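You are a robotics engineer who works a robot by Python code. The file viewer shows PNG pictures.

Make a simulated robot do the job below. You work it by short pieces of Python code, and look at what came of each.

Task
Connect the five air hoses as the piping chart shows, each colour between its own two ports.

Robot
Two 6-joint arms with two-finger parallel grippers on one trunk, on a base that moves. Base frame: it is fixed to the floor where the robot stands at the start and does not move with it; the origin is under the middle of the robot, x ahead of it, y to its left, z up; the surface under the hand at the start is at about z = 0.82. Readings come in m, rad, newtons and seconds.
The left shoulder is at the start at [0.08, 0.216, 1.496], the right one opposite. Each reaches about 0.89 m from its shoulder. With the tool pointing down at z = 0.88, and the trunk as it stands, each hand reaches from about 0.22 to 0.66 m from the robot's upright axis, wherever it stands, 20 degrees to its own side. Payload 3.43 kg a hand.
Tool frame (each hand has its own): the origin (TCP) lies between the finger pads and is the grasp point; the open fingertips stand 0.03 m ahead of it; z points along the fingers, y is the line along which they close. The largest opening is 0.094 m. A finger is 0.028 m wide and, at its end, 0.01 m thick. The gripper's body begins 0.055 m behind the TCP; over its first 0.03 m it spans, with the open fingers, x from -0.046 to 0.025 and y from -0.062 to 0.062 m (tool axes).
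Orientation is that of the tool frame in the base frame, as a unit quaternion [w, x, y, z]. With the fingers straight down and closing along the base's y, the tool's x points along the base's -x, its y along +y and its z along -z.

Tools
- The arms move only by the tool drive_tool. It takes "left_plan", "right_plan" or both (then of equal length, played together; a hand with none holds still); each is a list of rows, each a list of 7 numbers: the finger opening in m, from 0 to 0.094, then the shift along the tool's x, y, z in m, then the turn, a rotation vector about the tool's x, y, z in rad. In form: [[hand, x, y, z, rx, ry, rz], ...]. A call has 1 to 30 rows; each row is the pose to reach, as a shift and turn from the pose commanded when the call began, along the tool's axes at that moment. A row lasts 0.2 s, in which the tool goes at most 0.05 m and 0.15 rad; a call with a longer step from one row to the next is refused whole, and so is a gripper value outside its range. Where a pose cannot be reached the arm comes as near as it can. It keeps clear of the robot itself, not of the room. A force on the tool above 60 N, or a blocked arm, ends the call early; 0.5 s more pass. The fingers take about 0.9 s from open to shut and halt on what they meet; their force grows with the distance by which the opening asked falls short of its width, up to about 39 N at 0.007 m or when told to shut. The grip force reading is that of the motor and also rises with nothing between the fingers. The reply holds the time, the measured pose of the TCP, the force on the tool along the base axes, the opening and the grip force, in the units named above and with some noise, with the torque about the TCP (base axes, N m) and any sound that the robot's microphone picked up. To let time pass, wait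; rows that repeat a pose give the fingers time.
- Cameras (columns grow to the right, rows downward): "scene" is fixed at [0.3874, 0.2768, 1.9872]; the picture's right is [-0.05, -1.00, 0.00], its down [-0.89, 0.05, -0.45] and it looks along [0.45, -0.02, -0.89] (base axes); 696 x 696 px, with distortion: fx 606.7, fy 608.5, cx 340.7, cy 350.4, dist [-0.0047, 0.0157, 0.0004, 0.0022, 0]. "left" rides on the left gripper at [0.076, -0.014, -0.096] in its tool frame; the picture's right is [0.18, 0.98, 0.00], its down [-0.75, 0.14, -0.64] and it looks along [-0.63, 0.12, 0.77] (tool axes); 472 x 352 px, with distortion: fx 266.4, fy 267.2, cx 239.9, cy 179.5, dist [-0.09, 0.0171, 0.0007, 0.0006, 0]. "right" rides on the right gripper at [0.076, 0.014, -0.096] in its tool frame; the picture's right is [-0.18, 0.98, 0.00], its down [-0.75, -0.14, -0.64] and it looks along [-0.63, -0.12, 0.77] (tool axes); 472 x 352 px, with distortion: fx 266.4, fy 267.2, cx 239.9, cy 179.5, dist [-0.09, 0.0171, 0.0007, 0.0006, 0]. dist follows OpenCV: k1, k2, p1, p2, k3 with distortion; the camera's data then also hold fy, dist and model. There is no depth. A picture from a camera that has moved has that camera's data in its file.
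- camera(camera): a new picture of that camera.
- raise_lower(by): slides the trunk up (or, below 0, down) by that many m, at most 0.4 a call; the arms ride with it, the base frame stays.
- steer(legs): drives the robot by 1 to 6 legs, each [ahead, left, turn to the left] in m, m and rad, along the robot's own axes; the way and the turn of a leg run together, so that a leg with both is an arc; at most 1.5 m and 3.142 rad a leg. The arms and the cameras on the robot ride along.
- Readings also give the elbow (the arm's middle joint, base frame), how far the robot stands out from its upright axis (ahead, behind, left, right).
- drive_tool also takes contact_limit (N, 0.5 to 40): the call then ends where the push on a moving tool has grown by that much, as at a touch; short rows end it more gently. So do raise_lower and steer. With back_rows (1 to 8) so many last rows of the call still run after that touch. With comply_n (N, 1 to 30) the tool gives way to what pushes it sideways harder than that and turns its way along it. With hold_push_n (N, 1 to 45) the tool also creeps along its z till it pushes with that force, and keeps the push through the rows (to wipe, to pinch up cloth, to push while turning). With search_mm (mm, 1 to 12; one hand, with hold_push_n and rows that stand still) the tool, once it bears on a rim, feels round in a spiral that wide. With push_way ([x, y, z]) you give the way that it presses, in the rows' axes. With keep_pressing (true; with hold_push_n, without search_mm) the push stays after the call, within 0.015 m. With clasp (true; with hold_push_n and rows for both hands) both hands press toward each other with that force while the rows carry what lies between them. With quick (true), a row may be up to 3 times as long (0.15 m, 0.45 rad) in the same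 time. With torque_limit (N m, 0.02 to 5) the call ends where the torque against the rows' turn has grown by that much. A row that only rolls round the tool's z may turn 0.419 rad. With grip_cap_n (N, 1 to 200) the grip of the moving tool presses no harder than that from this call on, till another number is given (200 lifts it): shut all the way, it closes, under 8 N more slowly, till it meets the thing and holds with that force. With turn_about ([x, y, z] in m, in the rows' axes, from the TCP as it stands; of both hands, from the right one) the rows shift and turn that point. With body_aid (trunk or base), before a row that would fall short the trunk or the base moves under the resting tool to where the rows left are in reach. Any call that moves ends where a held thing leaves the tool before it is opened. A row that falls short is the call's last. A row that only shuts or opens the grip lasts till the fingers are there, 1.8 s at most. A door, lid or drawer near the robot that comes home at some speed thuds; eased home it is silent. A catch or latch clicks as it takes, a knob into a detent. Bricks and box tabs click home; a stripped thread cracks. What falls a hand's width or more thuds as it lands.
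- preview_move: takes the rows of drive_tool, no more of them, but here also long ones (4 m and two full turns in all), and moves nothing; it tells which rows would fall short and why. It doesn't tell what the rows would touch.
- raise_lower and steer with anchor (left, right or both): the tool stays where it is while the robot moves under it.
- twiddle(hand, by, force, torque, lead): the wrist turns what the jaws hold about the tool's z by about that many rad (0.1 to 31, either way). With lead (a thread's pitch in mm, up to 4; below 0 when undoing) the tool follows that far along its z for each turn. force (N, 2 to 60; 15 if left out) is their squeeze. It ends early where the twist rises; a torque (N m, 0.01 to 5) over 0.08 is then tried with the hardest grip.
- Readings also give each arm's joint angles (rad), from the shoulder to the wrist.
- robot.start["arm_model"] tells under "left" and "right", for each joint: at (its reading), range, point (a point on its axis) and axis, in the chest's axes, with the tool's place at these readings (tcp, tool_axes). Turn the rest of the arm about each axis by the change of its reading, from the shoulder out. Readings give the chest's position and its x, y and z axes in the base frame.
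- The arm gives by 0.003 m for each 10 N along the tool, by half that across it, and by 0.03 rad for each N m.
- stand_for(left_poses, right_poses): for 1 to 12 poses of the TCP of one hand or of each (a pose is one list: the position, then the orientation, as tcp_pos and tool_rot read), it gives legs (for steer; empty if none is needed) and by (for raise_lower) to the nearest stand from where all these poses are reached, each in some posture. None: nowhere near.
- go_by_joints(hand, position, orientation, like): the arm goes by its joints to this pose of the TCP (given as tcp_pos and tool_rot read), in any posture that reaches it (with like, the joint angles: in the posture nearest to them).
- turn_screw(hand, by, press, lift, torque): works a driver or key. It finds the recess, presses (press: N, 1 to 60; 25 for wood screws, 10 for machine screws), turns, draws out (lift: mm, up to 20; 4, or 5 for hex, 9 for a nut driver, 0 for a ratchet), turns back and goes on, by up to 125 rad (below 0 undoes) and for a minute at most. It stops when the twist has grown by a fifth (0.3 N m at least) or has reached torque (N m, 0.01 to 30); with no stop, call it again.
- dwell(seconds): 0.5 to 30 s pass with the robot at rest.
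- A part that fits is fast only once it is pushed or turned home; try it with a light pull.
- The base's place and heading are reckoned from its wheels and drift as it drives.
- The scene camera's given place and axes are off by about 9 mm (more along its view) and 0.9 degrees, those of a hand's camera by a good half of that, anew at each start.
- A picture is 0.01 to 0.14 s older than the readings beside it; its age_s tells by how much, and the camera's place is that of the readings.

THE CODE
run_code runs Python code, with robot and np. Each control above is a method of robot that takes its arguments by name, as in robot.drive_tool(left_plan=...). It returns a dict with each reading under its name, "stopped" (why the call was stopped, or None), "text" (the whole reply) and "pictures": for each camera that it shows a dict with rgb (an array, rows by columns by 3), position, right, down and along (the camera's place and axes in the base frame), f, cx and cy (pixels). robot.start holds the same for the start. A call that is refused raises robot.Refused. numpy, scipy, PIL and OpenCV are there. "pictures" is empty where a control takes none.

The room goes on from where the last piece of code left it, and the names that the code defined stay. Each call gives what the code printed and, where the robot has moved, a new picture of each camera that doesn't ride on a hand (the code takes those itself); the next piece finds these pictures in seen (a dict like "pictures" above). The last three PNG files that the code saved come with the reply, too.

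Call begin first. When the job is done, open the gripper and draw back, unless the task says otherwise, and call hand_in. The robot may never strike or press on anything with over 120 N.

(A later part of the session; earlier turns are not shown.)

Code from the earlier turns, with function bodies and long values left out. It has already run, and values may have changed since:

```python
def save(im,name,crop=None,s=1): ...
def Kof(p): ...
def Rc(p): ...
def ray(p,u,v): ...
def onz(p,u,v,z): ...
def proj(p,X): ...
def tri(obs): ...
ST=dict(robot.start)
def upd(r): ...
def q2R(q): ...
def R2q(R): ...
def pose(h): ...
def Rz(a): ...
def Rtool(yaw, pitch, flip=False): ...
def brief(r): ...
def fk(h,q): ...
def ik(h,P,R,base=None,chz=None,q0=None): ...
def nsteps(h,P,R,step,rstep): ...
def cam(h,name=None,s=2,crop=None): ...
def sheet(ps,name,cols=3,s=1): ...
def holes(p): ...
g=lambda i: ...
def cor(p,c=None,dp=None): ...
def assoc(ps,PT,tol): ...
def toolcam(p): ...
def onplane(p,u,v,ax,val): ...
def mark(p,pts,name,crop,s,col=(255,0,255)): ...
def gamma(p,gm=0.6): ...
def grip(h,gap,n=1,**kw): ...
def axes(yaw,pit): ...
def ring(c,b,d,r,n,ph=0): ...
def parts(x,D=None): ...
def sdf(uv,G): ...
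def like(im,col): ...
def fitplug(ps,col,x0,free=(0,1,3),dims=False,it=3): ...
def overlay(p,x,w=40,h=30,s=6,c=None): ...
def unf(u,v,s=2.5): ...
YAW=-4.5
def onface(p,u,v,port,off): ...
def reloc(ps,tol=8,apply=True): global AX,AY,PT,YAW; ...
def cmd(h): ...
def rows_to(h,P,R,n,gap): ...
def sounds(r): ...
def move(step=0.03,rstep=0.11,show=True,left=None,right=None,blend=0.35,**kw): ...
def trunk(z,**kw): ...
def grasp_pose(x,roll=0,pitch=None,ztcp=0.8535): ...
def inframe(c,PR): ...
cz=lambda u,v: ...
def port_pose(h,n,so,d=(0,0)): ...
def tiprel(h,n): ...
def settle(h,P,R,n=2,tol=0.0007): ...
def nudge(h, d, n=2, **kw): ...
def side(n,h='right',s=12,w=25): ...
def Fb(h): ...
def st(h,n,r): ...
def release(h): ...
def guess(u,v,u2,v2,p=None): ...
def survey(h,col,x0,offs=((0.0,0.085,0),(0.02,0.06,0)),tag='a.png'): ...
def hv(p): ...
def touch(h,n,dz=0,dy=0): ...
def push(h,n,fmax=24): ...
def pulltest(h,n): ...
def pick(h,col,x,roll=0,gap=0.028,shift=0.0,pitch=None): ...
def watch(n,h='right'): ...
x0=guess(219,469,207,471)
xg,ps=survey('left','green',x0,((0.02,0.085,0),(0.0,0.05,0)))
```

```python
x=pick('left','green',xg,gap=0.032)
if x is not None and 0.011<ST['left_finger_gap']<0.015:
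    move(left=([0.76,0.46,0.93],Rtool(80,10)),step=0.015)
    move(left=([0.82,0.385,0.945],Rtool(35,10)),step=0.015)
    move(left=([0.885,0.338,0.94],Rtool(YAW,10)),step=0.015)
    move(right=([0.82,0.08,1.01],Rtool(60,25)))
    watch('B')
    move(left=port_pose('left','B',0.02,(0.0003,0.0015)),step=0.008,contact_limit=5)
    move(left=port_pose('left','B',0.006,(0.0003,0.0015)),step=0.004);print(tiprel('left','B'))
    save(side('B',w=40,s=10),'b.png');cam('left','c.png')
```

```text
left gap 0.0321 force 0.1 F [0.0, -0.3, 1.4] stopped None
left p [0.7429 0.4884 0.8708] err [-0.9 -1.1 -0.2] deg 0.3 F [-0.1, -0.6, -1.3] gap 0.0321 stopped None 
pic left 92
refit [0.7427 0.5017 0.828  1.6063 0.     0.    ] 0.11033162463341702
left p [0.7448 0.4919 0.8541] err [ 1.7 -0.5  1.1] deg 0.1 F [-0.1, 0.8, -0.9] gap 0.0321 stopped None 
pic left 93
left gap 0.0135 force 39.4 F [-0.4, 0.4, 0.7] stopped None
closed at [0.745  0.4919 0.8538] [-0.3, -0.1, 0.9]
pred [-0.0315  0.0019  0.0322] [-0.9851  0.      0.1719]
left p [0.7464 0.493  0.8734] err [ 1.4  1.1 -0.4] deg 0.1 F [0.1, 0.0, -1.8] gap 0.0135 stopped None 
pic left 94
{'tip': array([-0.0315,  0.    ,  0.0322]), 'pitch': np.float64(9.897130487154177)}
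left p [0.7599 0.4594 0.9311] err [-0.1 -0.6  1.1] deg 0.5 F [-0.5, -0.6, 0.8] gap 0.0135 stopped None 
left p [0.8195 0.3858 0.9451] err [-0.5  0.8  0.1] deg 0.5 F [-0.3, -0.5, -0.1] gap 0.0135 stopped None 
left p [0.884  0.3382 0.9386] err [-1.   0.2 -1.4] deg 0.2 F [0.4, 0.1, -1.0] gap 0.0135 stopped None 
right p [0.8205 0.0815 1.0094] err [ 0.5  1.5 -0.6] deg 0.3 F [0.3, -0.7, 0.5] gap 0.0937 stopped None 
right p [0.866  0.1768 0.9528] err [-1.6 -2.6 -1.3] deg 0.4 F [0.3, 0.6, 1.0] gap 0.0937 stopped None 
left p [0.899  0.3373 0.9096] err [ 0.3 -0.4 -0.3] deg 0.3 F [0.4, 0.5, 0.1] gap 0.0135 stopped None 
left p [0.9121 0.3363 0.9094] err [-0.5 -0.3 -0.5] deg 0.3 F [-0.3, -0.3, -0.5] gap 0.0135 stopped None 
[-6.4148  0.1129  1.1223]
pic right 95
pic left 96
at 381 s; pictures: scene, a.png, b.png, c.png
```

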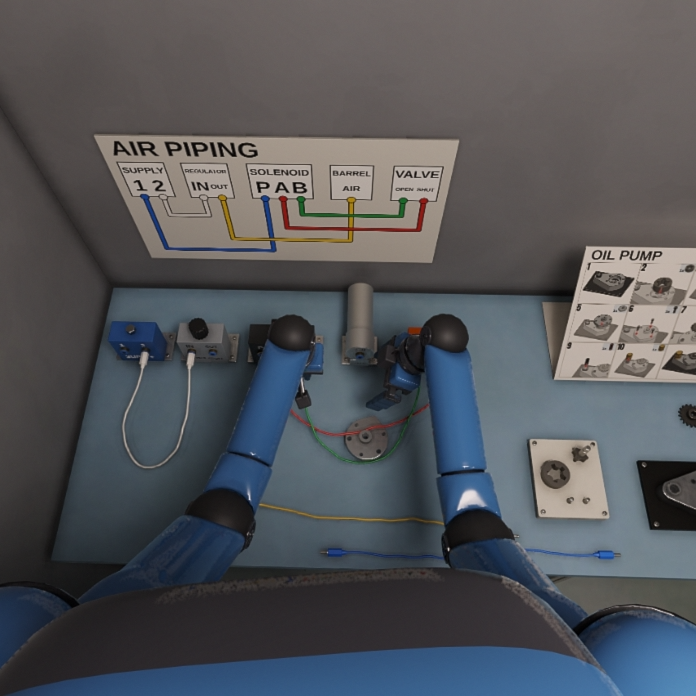

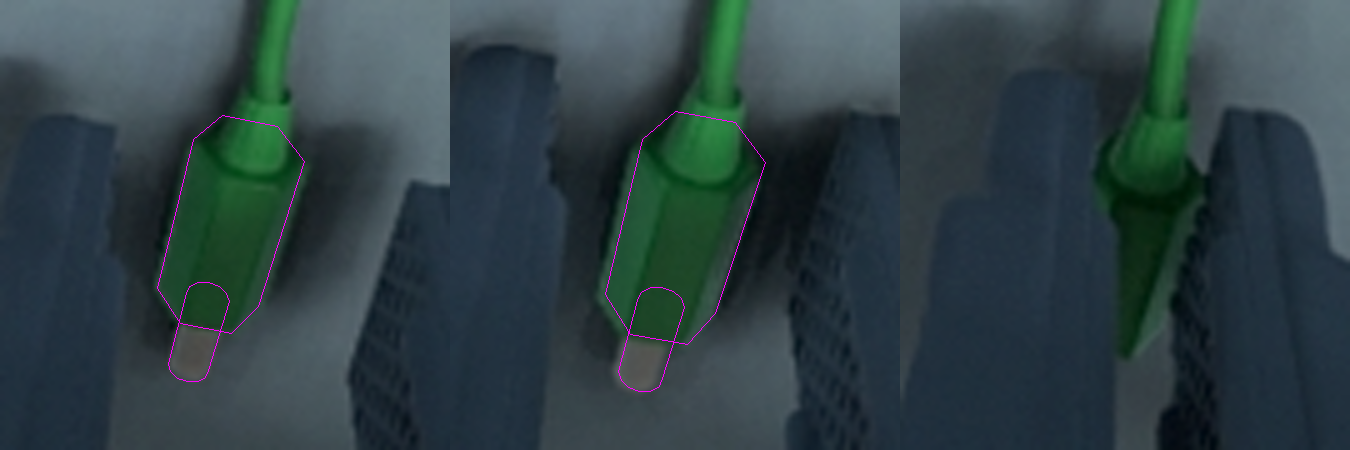

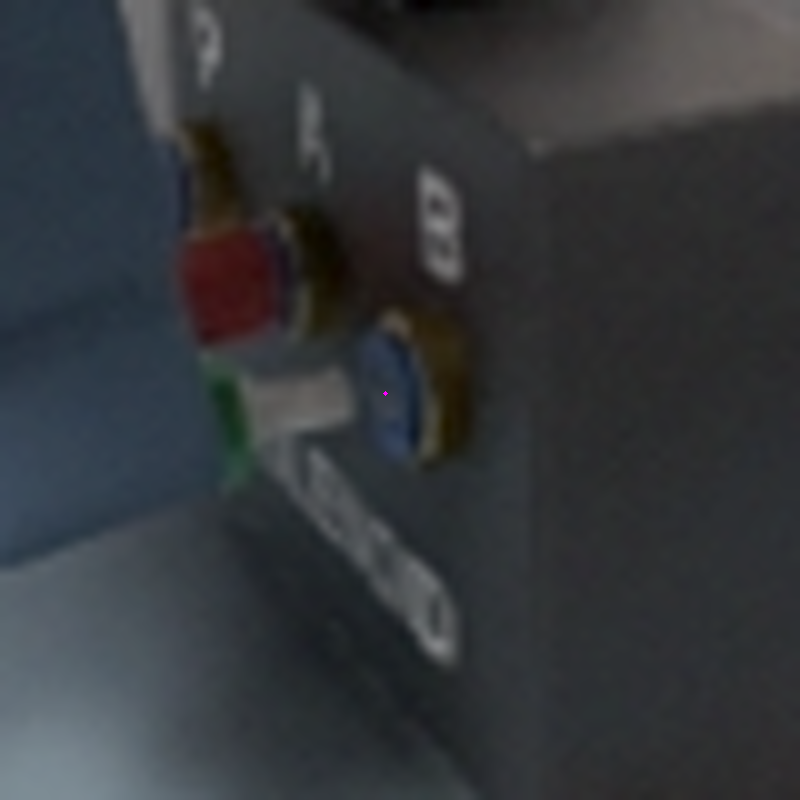

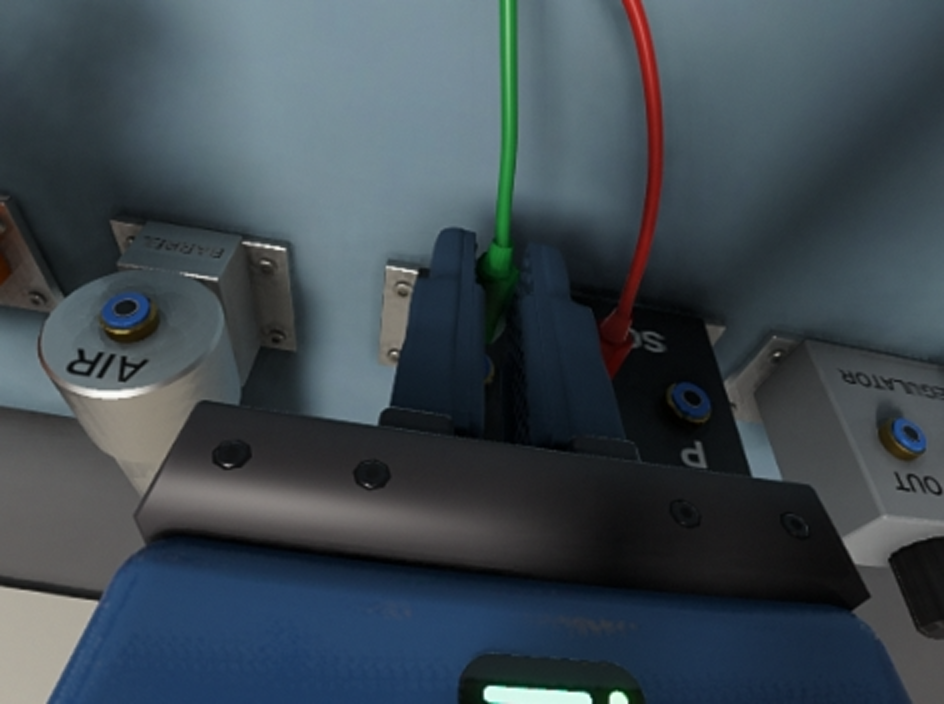

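```python
d=touch('left','B',dz=-0.0002,dy=0)
if push('left','B'): print('holds',pulltest('left','B'))
save(side('B',w=40,s=10),'b.png')
```

```text
[-3.6 -0.4  1.4] [-0.6 -0.2 -0.2] [-0.01, 0.02, 0.02] 0.0135  
[2.  1.1 0.3] [ 1.   0.1 -2.6] [-0.01, 0.09, -0.03] 0.0135 stopped in row 8 (left hand): the force on the tool changed by as much as was asked; the commanded pose now lies on the row's line, as far along as the tool got 
[2.  1.4 0.3] [-4.9  0.7 -1.4] [0.02, 0.17, -0.01] 0.0135  
[4.6 0.5 0. ] [-3.7  0.  -1.8] [-0.01, 0.16, -0.03] 0.0135  
[4.5 0.1 0.3] [-5.3 -0.1 -1.2] [0.02, 0.14, -0.02] 0.0135  
[ 5.6 -0.4 -0. ] [-8.6  0.1  0.3] [0.02, 0.24, -0.04] 0.0135  
[5.7 0.4 0.9] [-11.2   0.5  -0.1] [0.02, 0.33, -0.04] 0.0135  
[6.1 0.6 0.9] [-13.7  -0.8   0.2] [0.03, 0.35, 0.01] 0.0135  
[ 7.1 -0.6  0.8] [-16.   -0.9   0.3] [0.04, 0.38, 0.03] 0.0135  
[11.3 -0.1  0.4] [-14.3  -0.2   1. ] [-0.04, 0.31, 0.02] 0.0135  ['heard: snap']
[11.2 -0.1  0.4] [-16.   -1.4   1.2] [-0.01, 0.31, -0.04] 0.0135  
pull: [11.4 -0.3 -0.5] [ 6.3 -2.3 -3.8] [0.03, -0.04, 0.0] 0.0135  
[11.3 -0.3 -0.4] [-0.7 -0.4 -1.8] [0.02, 0.03, -0.01] 0.0135  
holds True
pic right 97
at 394 s; pictures: scene, b.png
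```

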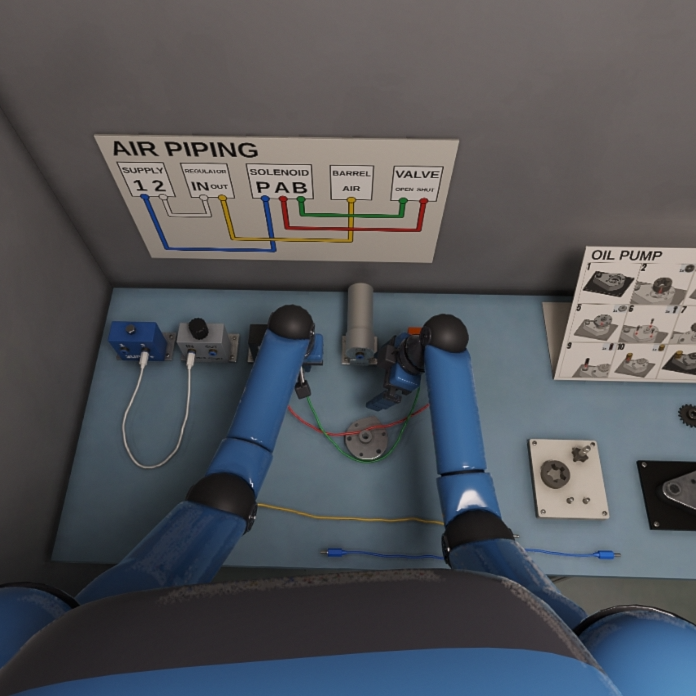

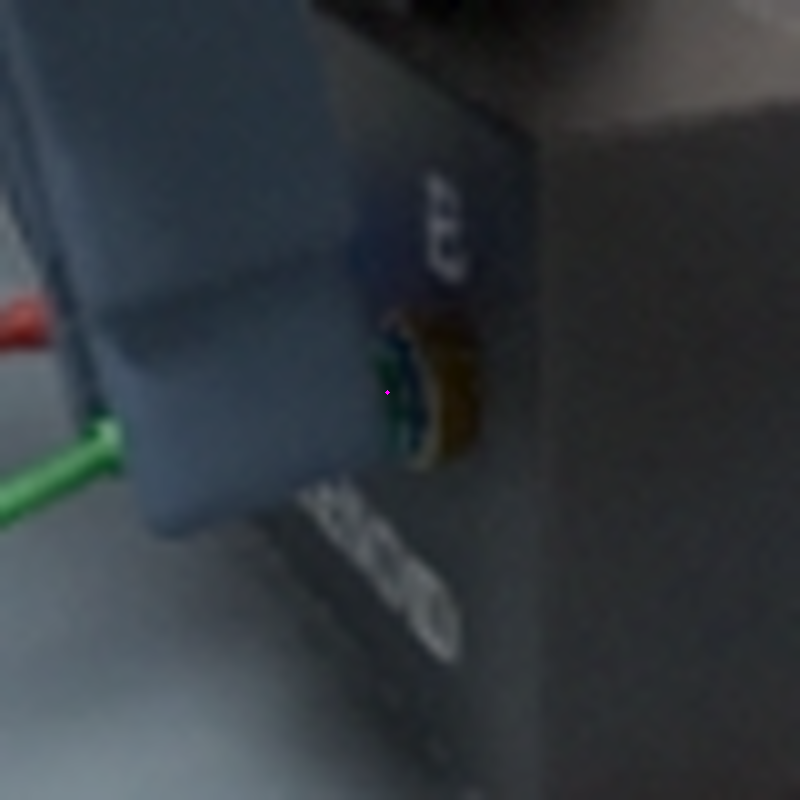

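```python
release('left');save(side('B',w=50,s=6),'b.png')
grip('left',0.094)
move(left=([0.80,0.50,1.02],Rtool(YAW,15)))
move(right=([0.78,0.06,1.02],Rtool(0,15)))
yR=guess(506,535,518,537);yL=guess(243,503,231,502);bL=guess(335,552,323,552);bR=guess(605,555,619,555)
for h,x in(('right',yR),('left',yL),('left',bL),('right',bR)):
    P,R=grasp_pose(x)
    for chz in(1.436,1.50):
        print(h,x[:4],chz,ik(h,P,R,chz=chz),ik(h,P+[0,0,0.085],R,chz=chz)[:2])
```

```text
left gap 0.0266 force 0.1 F [-0.5, -0.1, -0.3] stopped None
left p [0.8914 0.3367 0.979 ] err [ 0.5 -1.9 -0.3] deg 0.0 F [-0.3, 0.5, 1.0] gap 0.0266 stopped None 
pic right 98
left gap 0.094 force 0.0 F [-0.9, -0.3, 0.0] stopped None
left p [0.8008 0.5004 1.0222] err [0.8 0.4 2.2] deg 0.3 F [0.0, 0.9, -0.1] gap 0.094 stopped None 
right p [0.7788 0.0606 1.0193] err [-1.2  0.6 -0.7] deg 0.2 F [-0.7, -0.5, -1.0] gap 0.0937 stopped None 
right [ 0.59   -0.0305  0.828  -1.7864] 1.436 (array([ 0.1648, -0.2768,  0.    ,  1.894 , -0.1747, -1.6098,  1.5231]), np.float64(4.0418611908860747e-13), array([0.2909, 0.0936, 1.0774])) (array([ 0.1648, -0.2609,  0.    ,  2.1485, -0.1831, -1.8759,  1.4745]), np.float64(1.0064297344351426e-08))
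right [ 0.59   -0.0305  0.828  -1.7864] 1.5 (array([ 0.1649, -0.2474,  0.    ,  1.6667, -0.1767, -1.4149,  1.5577]), np.float64(1.5771863295320191e-13), array([0.3011, 0.0909, 1.1397])) (array([ 0.1648, -0.2789,  0.    ,  1.9615, -0.1755, -1.6742,  1.5117]), np.float64(1.8444936015473985e-13))
left [0.6745 0.4575 0.828  1.4364] 1.436 (array([-0.2348, -0.1749,  0.    ,  1.8069, -0.1718, -1.6641,  1.7489]), np.float64(1.4043722039033864e-12), array([0.3661, 0.5156, 1.0728])) (array([-0.2348, -0.1562,  0.    ,  2.0571, -0.1828, -1.9289,  1.7003]), np.float64(3.072390690578072e-08))
left [0.6745 0.4575 0.828  1.4364] 1.5 (array([-0.2349, -0.1477,  0.    ,  1.5785, -0.172 , -1.466 ,  1.7833]), np.float64(9.587465453928974e-12), array([0.3755, 0.5124, 1.1363])) (array([-0.2348, -0.1762,  0.    ,  1.8738, -0.1733, -1.7288,  1.7376]), np.float64(1.0969578424037688e-12))
left [0.5764 0.2874 0.828  1.5185] 1.436 (array([-0.8747, -0.0965,  0.    ,  1.7317, -0.1082, -1.7725,  2.4698]), np.float64(1.9369776710367127e-12), array([0.3925, 0.5055, 1.0719])) (array([-0.8743, -0.0916,  0.    ,  1.986 , -0.1184, -2.0071,  2.4384]), np.float64(0.005586500036409303))
left [0.5764 0.2874 0.828  1.5185] 1.5 (array([-0.8747, -0.0693,  0.    ,  1.5009, -0.1059, -1.5702,  2.4917]), np.float64(4.3960670843081045e-12), array([0.3981, 0.4973, 1.1361])) (array([-0.8747, -0.0976,  0.    ,  1.7985, -0.1099, -1.8379,  2.4624]), np.float64(1.3327963077983042e-12))
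right [ 0.5456 -0.2042  0.828  -1.6213] 1.436 (array([ 0.7906, -0.1339,  0.    ,  1.7681, -0.1179, -1.5052,  0.74  ]), np.float64(1.1539309278420893e-11), array([0.3448, 0.0866, 1.0721])) (array([ 0.7905, -0.1147,  0.    ,  2.017 , -0.1201, -1.7715,  0.7082]), np.float64(1.3886765168687196e-09))
right [ 0.5456 -0.2042  0.828  -1.6213] 1.5 (array([ 0.7906, -0.1068,  0.    ,  1.5387, -0.122 , -1.3043,  0.7644]), np.float64(1.1285977783433274e-11), array([0.3511, 0.079 , 1.1359])) (array([ 0.7905, -0.135 ,  0.    ,  1.8349, -0.1177, -1.5705,  0.7323]), np.float64(2.7698273218165278e-11))
at 404 s; pictures: scene, b.png
```

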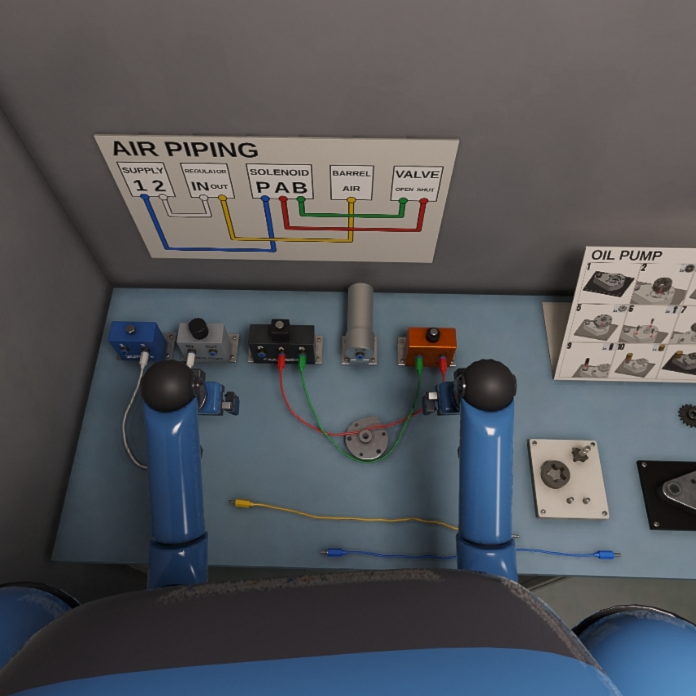

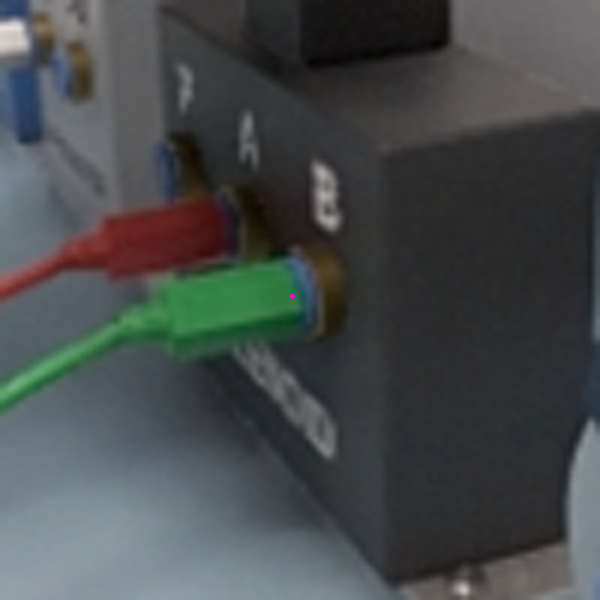

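```python
move(right=([0.66,0.02,0.97],Rtool(-60,12)))
xy,ps=survey('right','yellow',yR,((0.02,0.085,0),(0.0,0.05,0)))
save(ps[-1]['rgb'],'b.png',s=2)
```

```text
right p [0.6591 0.0191 0.9694] err [-0.9 -0.9 -0.6] deg 0.4 F [-1.0, -0.3, -0.4] gap 0.0937 stopped None 
right p [ 0.5961 -0.0029  0.9384] err [-0.  -0.6 -0.1] deg 0.1 F [1.1, 0.0, -0.9] gap 0.0937 stopped None 
pic right 99
[ 0.5895 -0.0309  0.828  -1.7455  0.      0.    ] 0.132
right p [ 0.5911 -0.0221  0.9029] err [ 0.1  0.1 -0.6] deg 0.5 F [-0.1, 0.2, -0.5] gap 0.0937 stopped None 
pic right 100
[ 0.5898 -0.0311  0.828  -1.7427  0.      0.    ] 0.134
free [ 0.5918 -0.0246  0.8387 -1.7513 -0.1091  0.    ] 0.091
at 409 s; pictures: scene, a.png, b.png
```

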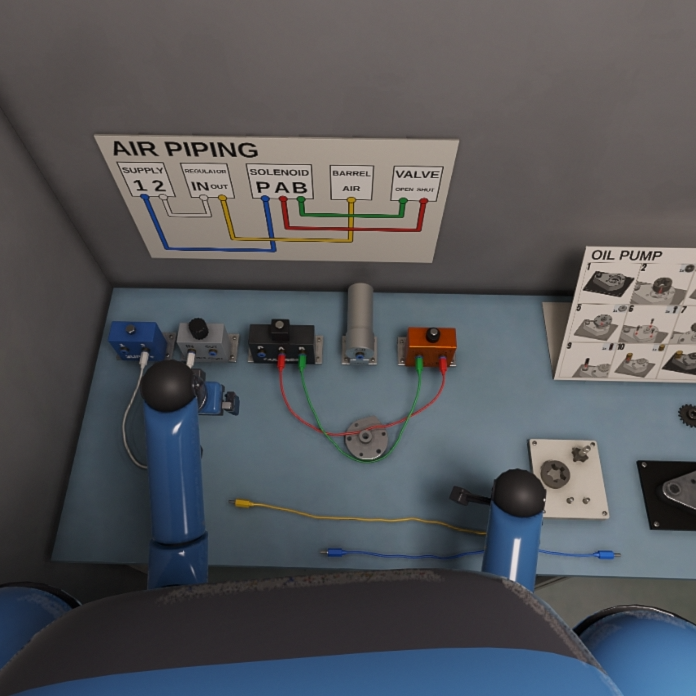

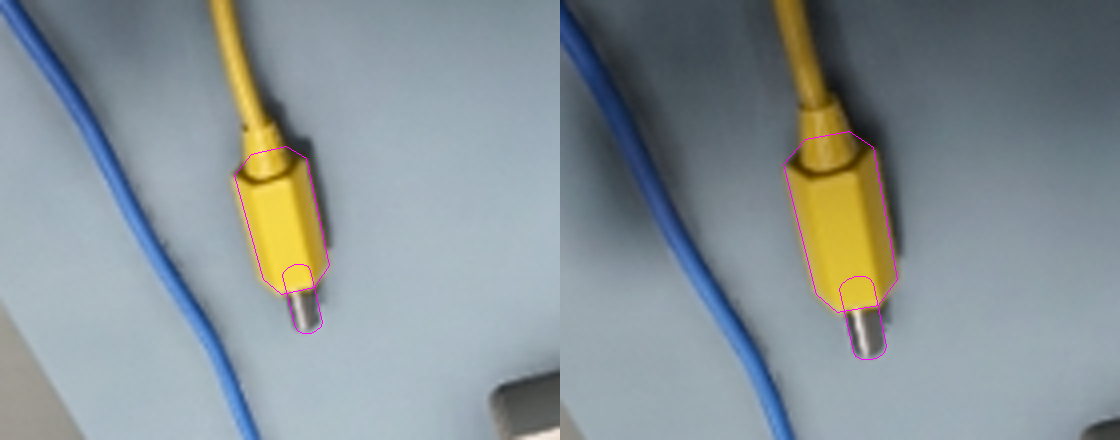

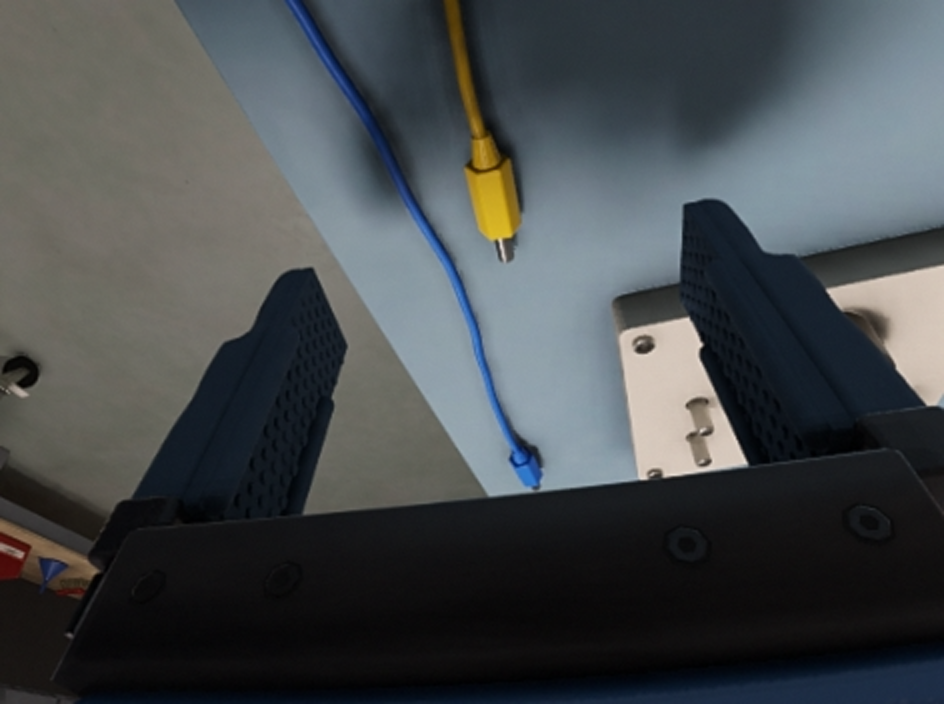

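```python
x=pick('right','yellow',xy,gap=0.023,shift=0.0005)
if x is not None and 0.011<ST['right_finger_gap']<0.015:
    move(right=([0.65,0.0,0.93],Rtool(-80,10)),step=0.015)
    move(right=([0.77,0.10,0.96],Rtool(-35,10)),step=0.015)
    move(right=([0.875,0.215,0.94],Rtool(YAW,10)),step=0.015)
    cam('right','b.png')
```

```text
right gap 0.0228 force 0.1 F [-0.2, -0.1, -1.3] stopped None
right p [ 0.5925 -0.0172  0.8708] err [ 0.5  1.2 -0.2] deg 0.3 F [0.4, 0.2, 0.0] gap 0.0228 stopped None 
pic right 101
refit [ 0.5917 -0.0305  0.828  -1.7409  0.      0.    ] 0.10331218293896455
right p [ 0.5919 -0.0222  0.8515] err [-1.9 -0.8 -1.5] deg 0.3 F [0.2, -0.1, 0.6] gap 0.0228 stopped None 
pic right 102
right gap 0.0132 force 39.1 F [-0.2, -0.2, -0.8] stopped None
closed at [ 0.5944 -0.0216  0.8534] [0.5, 0.1, 0.2]
pred [-0.0309 -0.0013  0.0317] [-0.9851 -0.0027  0.1722]
right p [ 0.5941 -0.0218  0.8725] err [-0.3 -0.2 -0.9] deg 0.1 F [-0.4, 0.7, -0.2] gap 0.0132 stopped None 
pic right 103
{'tip': array([-0.0309,  0.    ,  0.0317]), 'pitch': np.float64(9.91674099106563)}
right p [0.6499 0.0007 0.9301] err [-0.1  0.7  0.1] deg 0.4 F [0.3, 0.2, 0.6] gap 0.0132 stopped None 
right p [0.7708 0.1002 0.9592] err [ 0.8  0.2 -0.8] deg 0.2 F [-0.1, -0.5, 0.2] gap 0.0132 stopped None 
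right p [0.8751 0.2139 0.9414] err [ 0.1 -1.1  1.4] deg 0.3 F [-0.7, -0.5, -0.3] gap 0.0132 stopped None 
pic right 104
at 425 s; pictures: scene, a.png, b.png
```

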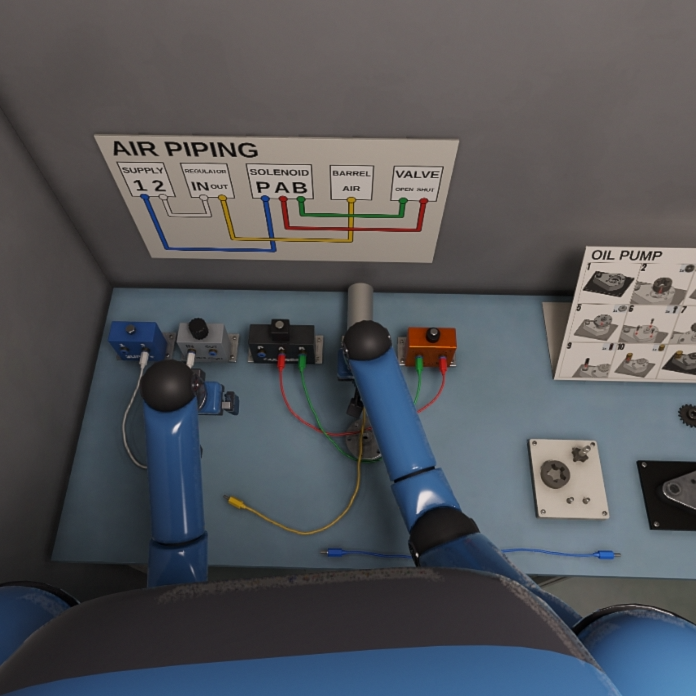

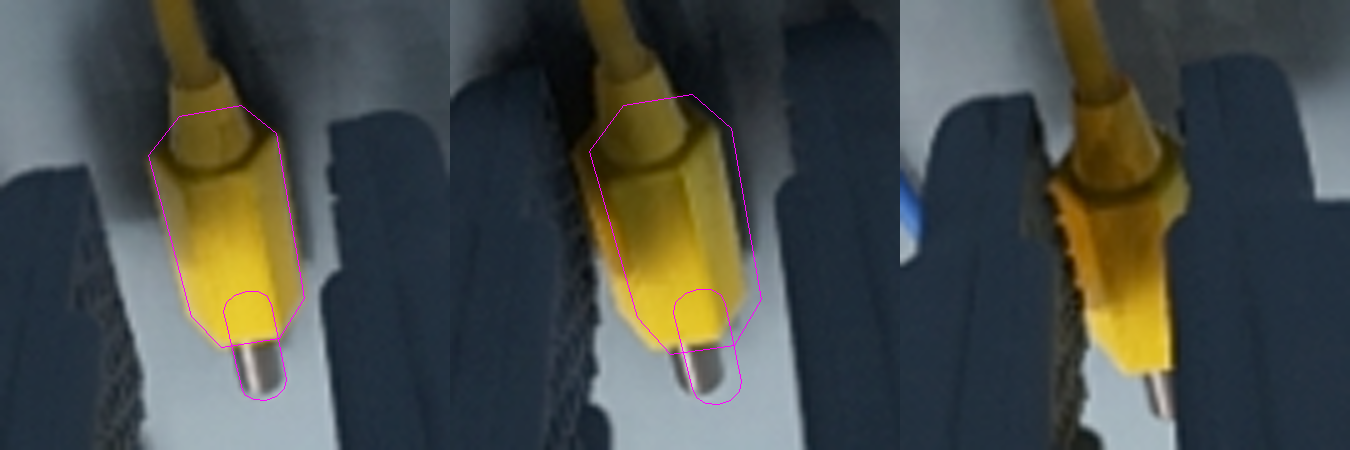

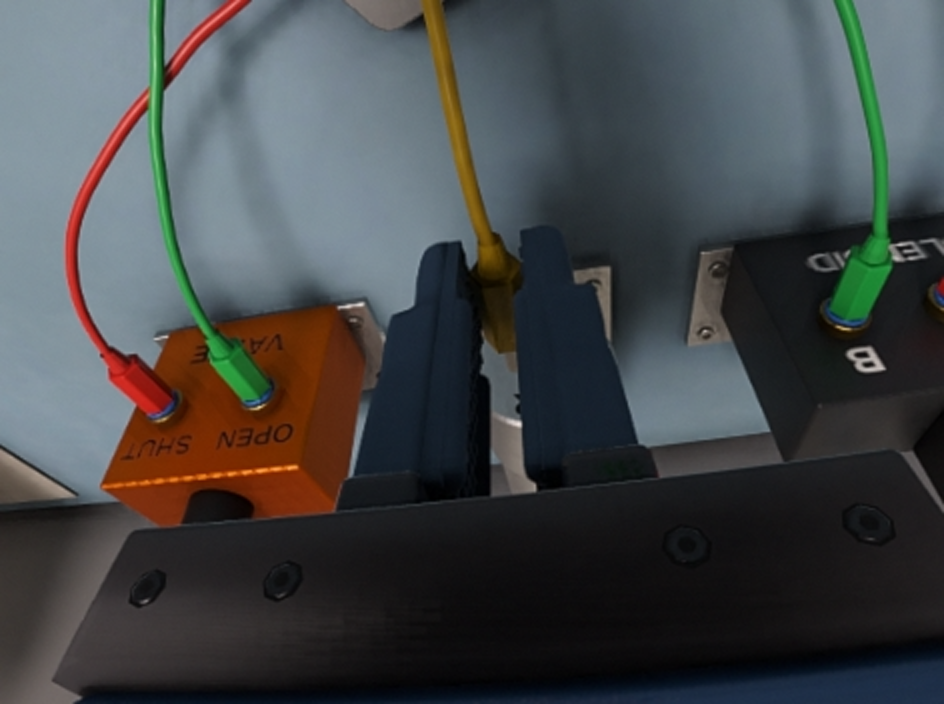

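```python
move(left=([0.84,0.48,1.0],Rtool(-70,25)))
watch('AIR','left')
move(right=port_pose('right','AIR',0.02,(0.0002,0.0007)),step=0.008,contact_limit=5)
move(right=port_pose('right','AIR',0.006,(0.0002,0.0007)),step=0.004);print(tiprel('right','AIR'))
save(side('AIR','left',w=40,s=10),'b.png')
```

```text
left p [0.84   0.4797 0.9995] err [ 0.  -0.3 -0.5] deg 0.4 F [-0.4, 0.1, 0.5] gap 0.094 stopped None 
left p [0.8842 0.3803 0.9521] err [ 1.  -0.7 -1.9] deg 0.3 F [0.2, -0.1, -0.1] gap 0.094 stopped None 
right p [0.8895 0.2194 0.9079] err [-0.1 -0.8 -0.7] deg 0.2 F [-0.2, 0.0, 0.1] gap 0.0132 stopped None 
right p [0.9039 0.2195 0.9094] err [0.3 0.4 0.8] deg 0.4 F [0.4, 0.1, 0.2] gap 0.0132 stopped None 
[-5.7023  0.5326  1.5816]
pic left 105
at 432 s; pictures: scene, b.png
```

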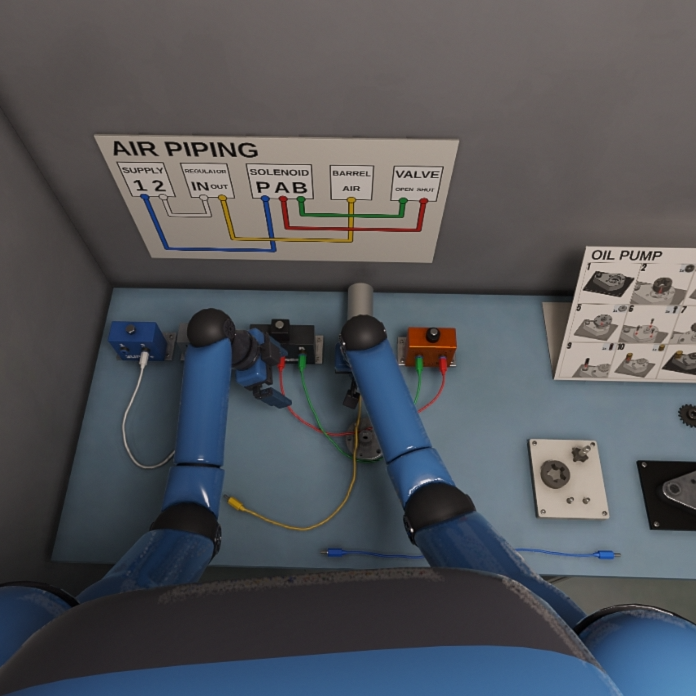

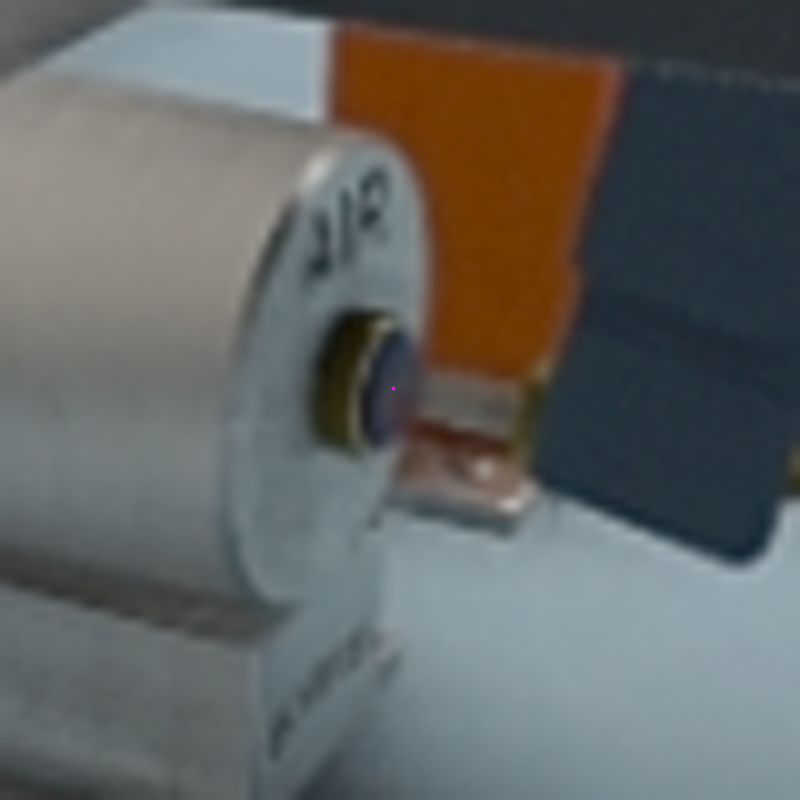

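```python
d=touch('right','AIR',dz=0,dy=0)
if push('right','AIR'): print('holds',pulltest('right','AIR'))
save(side('AIR','left',w=40,s=10),'b.png')
```

```text
[-3.3 -0.9  1.9] [-0.3 -0.4 -0.7] [-0.01, -0.02, 0.01] 0.0132  
[-0.9  0.1  0.2] [ 1.3 -1.5 -2.7] [0.0, 0.1, 0.02] 0.0132 stopped in row 5 (right hand): the force on the tool changed by as much as was asked; the commanded pose now lies on the row's line, as far along as the tool got 
[-0.6  0.2  0.2] [-1.  -2.2 -1.2] [-0.04, 0.12, -0.09] 0.0132  
[ 1.1 -1.3  1.1] [-4.7 -1.8 -1.4] [-0.01, 0.14, -0.02] 0.0132  
[ 2.  -0.7  0.6] [-5.3 -2.6  0.4] [-0.04, 0.14, -0.08] 0.0132  
[ 5.3 -0.7  0.5] [-5.8 -0.6 -3.3] [0.01, 0.23, 0.0] 0.0132  
[ 5.6  1.1 -0.9] [-8.4 -1.  -2.8] [0.01, 0.25, -0.02] 0.0132  
[ 6.5  0.5 -0.2] [-10.7  -1.9  -2.3] [0.02, 0.36, 0.0] 0.0132  
[ 7.   0.5 -0.2] [-11.2  -0.3  -1.3] [0.0, 0.34, -0.04] 0.0132  
[ 7.6 -0.1  0.7] [-14.6   1.    0. ] [0.09, 0.43, 0.0] 0.0132  
[10.5  0.3  0.8] [-12.3  -0.8  -2.1] [-0.06, 0.39, -0.04] 0.0132  ['heard: snap']
[10.7  0.4  1. ] [-15.3   0.6  -1.5] [0.04, 0.38, -0.04] 0.0132  
pull: [11.2 -0.7 -0.3] [ 5.5  0.5 -4.6] [0.03, -0.02, 0.02] 0.0132  
[11.1 -0.6 -0.4] [-0.6 -0.1 -3.3] [0.03, 0.09, -0.01] 0.0132  
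holds True
pic left 106
at 444 s; pictures: scene, b.png
```

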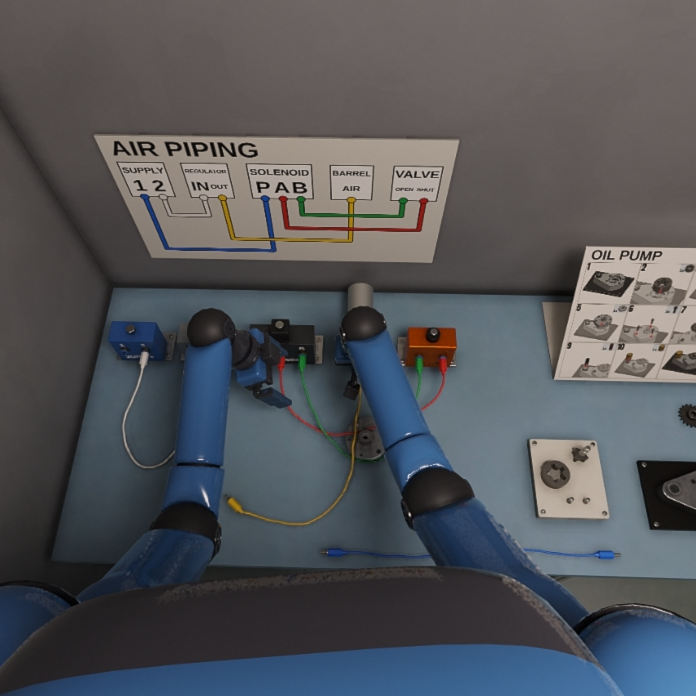

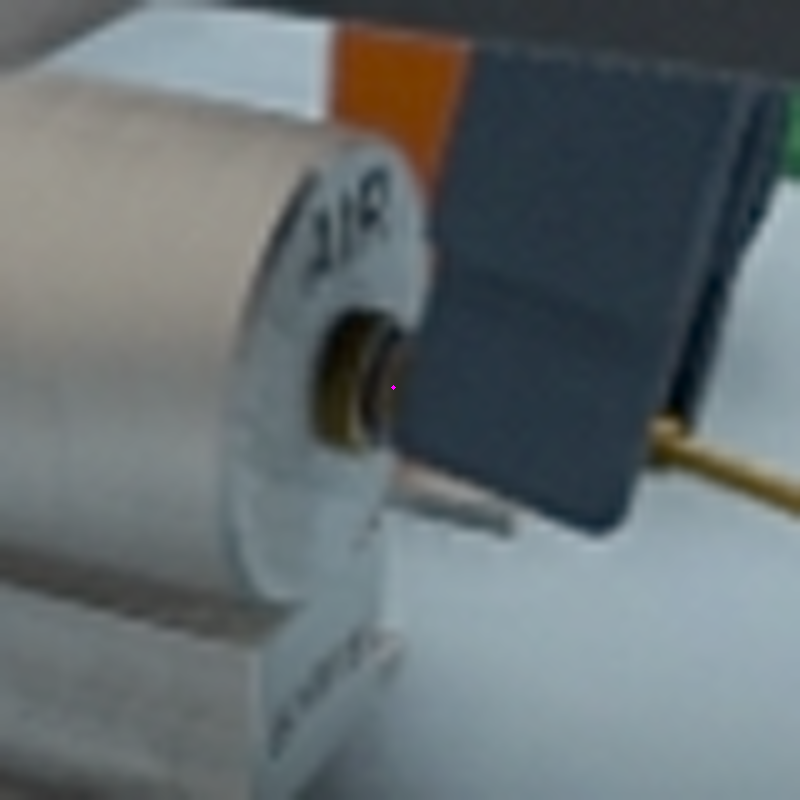

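```python
release('right');save(side('AIR','left',w=50,s=6),'b.png')
grip('right',0.094)
move(right=([0.78,0.06,1.03],Rtool(YAW,18)),left=([0.78,0.47,1.0],Rtool(YAW,15)))
x0=guess(235,505,226,496);print(x0)
move(left=([0.70,0.46,0.96],Rtool(35,10)))
xy,ps=survey('left','yellow',x0,((0.02,0.085,0),(0.0,0.05,0)))
```

```text
right gap 0.0263 force 0.0 F [-0.4, 0.4, 0.5] stopped None
right p [0.8815 0.2219 0.9786] err [-0.6  1.4 -1.2] deg 0.0 F [-0.2, -1.0, 0.1] gap 0.0263 stopped None 
pic left 107
right gap 0.0938 force 0.0 F [0.9, -0.3, -0.1] stopped None
left p [0.7792 0.4707 0.9992] err [-0.8  0.7 -0.8] deg 0.3 F [-0.7, -0.9, 0.6] gap 0.094 stopped None 
right p [0.7772 0.061  1.0293] err [-2.8  1.  -0.7] deg 0.3 F [0.7, -0.4, 0.3] gap 0.0938 stopped None 
[0.6715 0.4726 0.828  0.7752 0.     0.    ]
left p [0.7004 0.4589 0.9581] err [ 0.4 -1.1 -1.9] deg 0.3 F [-0.4, 0.0, 0.4] gap 0.094 stopped None 
left p [0.6504 0.4526 0.9376] err [-0.5  0.1 -0.9] deg 0.2 F [0.0, 0.2, -0.2] gap 0.094 stopped None 
pic left 108
[0.6721 0.4729 0.828  0.8174 0.     0.    ] 0.186
left p [0.6655 0.4658 0.9038] err [-0.5 -0.6  0.3] deg 0.3 F [1.2, 0.6, 0.3] gap 0.094 stopped None 
pic left 109
[0.6713 0.4722 0.828  0.8135 0.     0.    ] 0.195
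free [ 0.6679  0.4674  0.837   0.8233 -0.0068  0.    ] 0.184
at 456 s; pictures: scene, b.png, a.png
```

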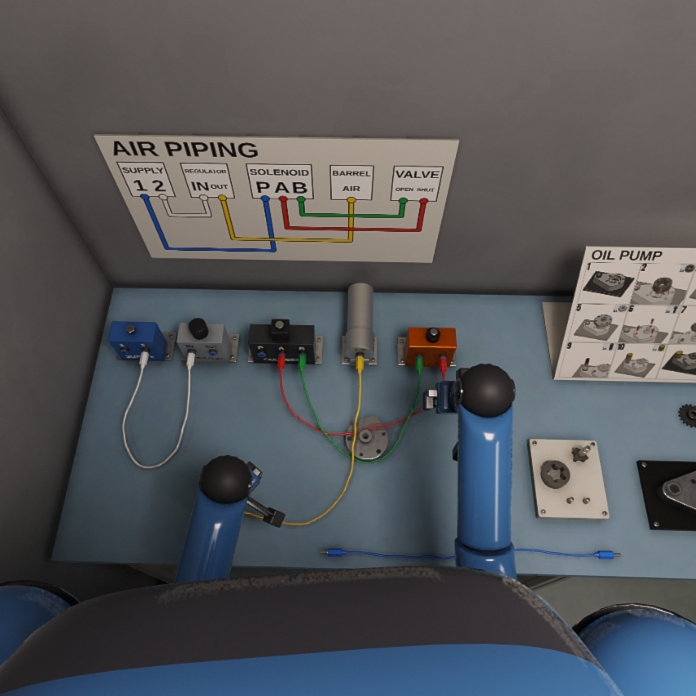

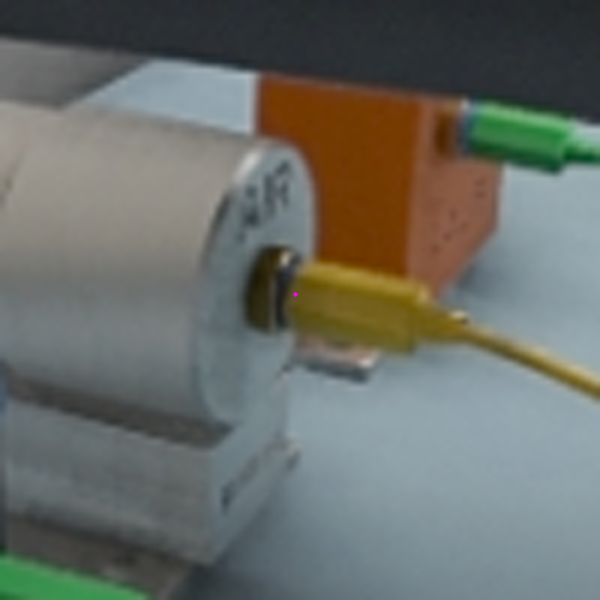

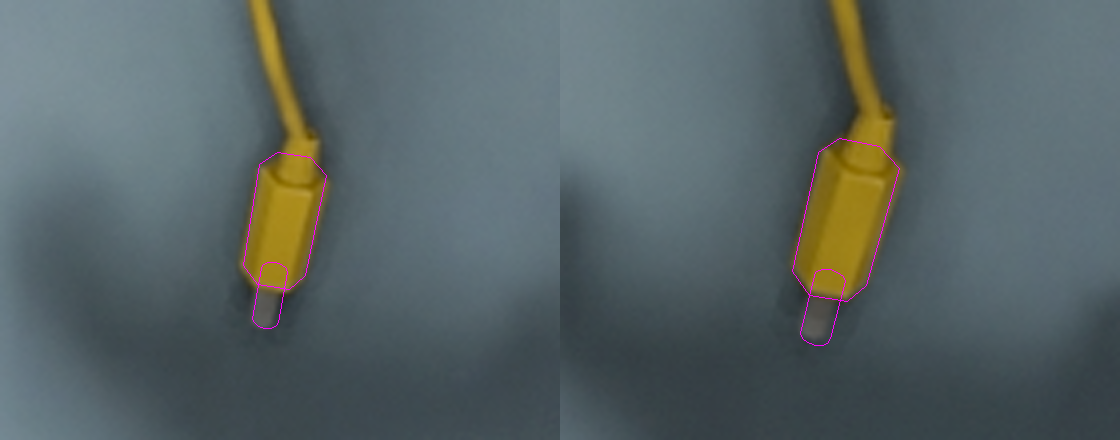

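```python
x=pick('left','yellow',xy,gap=0.032)
if x is not None and 0.011<ST['left_finger_gap']<0.015:
    move(left=([0.70,0.47,0.93],Rtool(40,10)),step=0.015)
    move(left=([0.82,0.50,0.95],Rtool(10,10)),step=0.015)
    move(left=([0.895,0.522,0.935],Rtool(YAW,10)),step=0.015)
    move(right=([0.83,0.22,1.01],Rtool(60,25)))
    watch('OUT')
    move(left=port_pose('left','OUT',0.02,(0.0003,0.0012)),step=0.008,contact_limit=5)
    move(left=port_pose('left','OUT',0.006,(0.0003,0.0012)),step=0.004);print(tiprel('left','OUT'))
    save(side('OUT',w=40,s=10),'b.png');cam('left','c.png')
```

```text
left gap 0.0316 force 0.0 F [0.6, -0.7, -0.6] stopped None
left p [0.6627 0.4633 0.8712] err [0.2 0.5 0.2] deg 0.2 F [0.3, 0.7, -1.5] gap 0.0316 stopped None 
pic left 110
refit [0.6704 0.4725 0.828  0.8106 0.     0.    ] 0.2118430957978135
left p [0.6648 0.4669 0.8528] err [ 0.8  1.2 -0.2] deg 0.5 F [-0.7, 0.5, -0.5] gap 0.0316 stopped None 
pic left 111
left gap 0.0136 force 39.2 F [-0.7, -0.1, 0.6] stopped None
closed at [0.665  0.4669 0.8526] [0.1, 0.0, 0.2]
pred [-0.0296 -0.      0.0307] [-0.985  -0.0038  0.1726]
left p [0.6654 0.468  0.8742] err [0.4 1.1 1.6] deg 0.5 F [-0.3, 0.8, 0.5] gap 0.0135 stopped None 
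pic left 112
{'tip': array([-0.0296,  0.    ,  0.0307]), 'pitch': np.float64(9.94011322002772)}
left p [0.7016 0.4708 0.9311] err [1.6 0.8 1.1] deg 0.2 F [0.3, 0.0, 0.1] gap 0.0135 stopped None 
left p [0.8203 0.4999 0.9514] err [ 0.3 -0.1  1.4] deg 0.4 F [0.2, -0.6, 1.0] gap 0.0135 stopped None 
left p [0.895  0.521  0.9335] err [ 0.  -1.  -1.5] deg 0.3 F [-1.1, -0.7, -0.2] gap 0.0135 stopped None 
right p [0.8298 0.221  1.0107] err [-0.2  1.   0.7] deg 0.4 F [-0.1, -0.1, -0.6] gap 0.0938 stopped None 
right p [0.8837 0.366  0.9539] err [ 0.7  1.9 -0.2] deg 0.2 F [0.2, -0.3, -0.4] gap 0.0938 stopped None 
left p [0.9166 0.5224 0.906 ] err [ 0.5  0.1 -2.4] deg 0.4 F [-0.4, 0.2, 0.5] gap 0.0135 stopped None 
left p [0.9296 0.5203 0.9086] err [-0.5 -0.9  0.2] deg 0.2 F [-0.1, 0.1, -0.1] gap 0.0135 stopped None 
[-6.3574 -0.4814  1.4722]
pic right 113
pic left 114
at 477 s; pictures: scene, a.png, b.png, c.png
```

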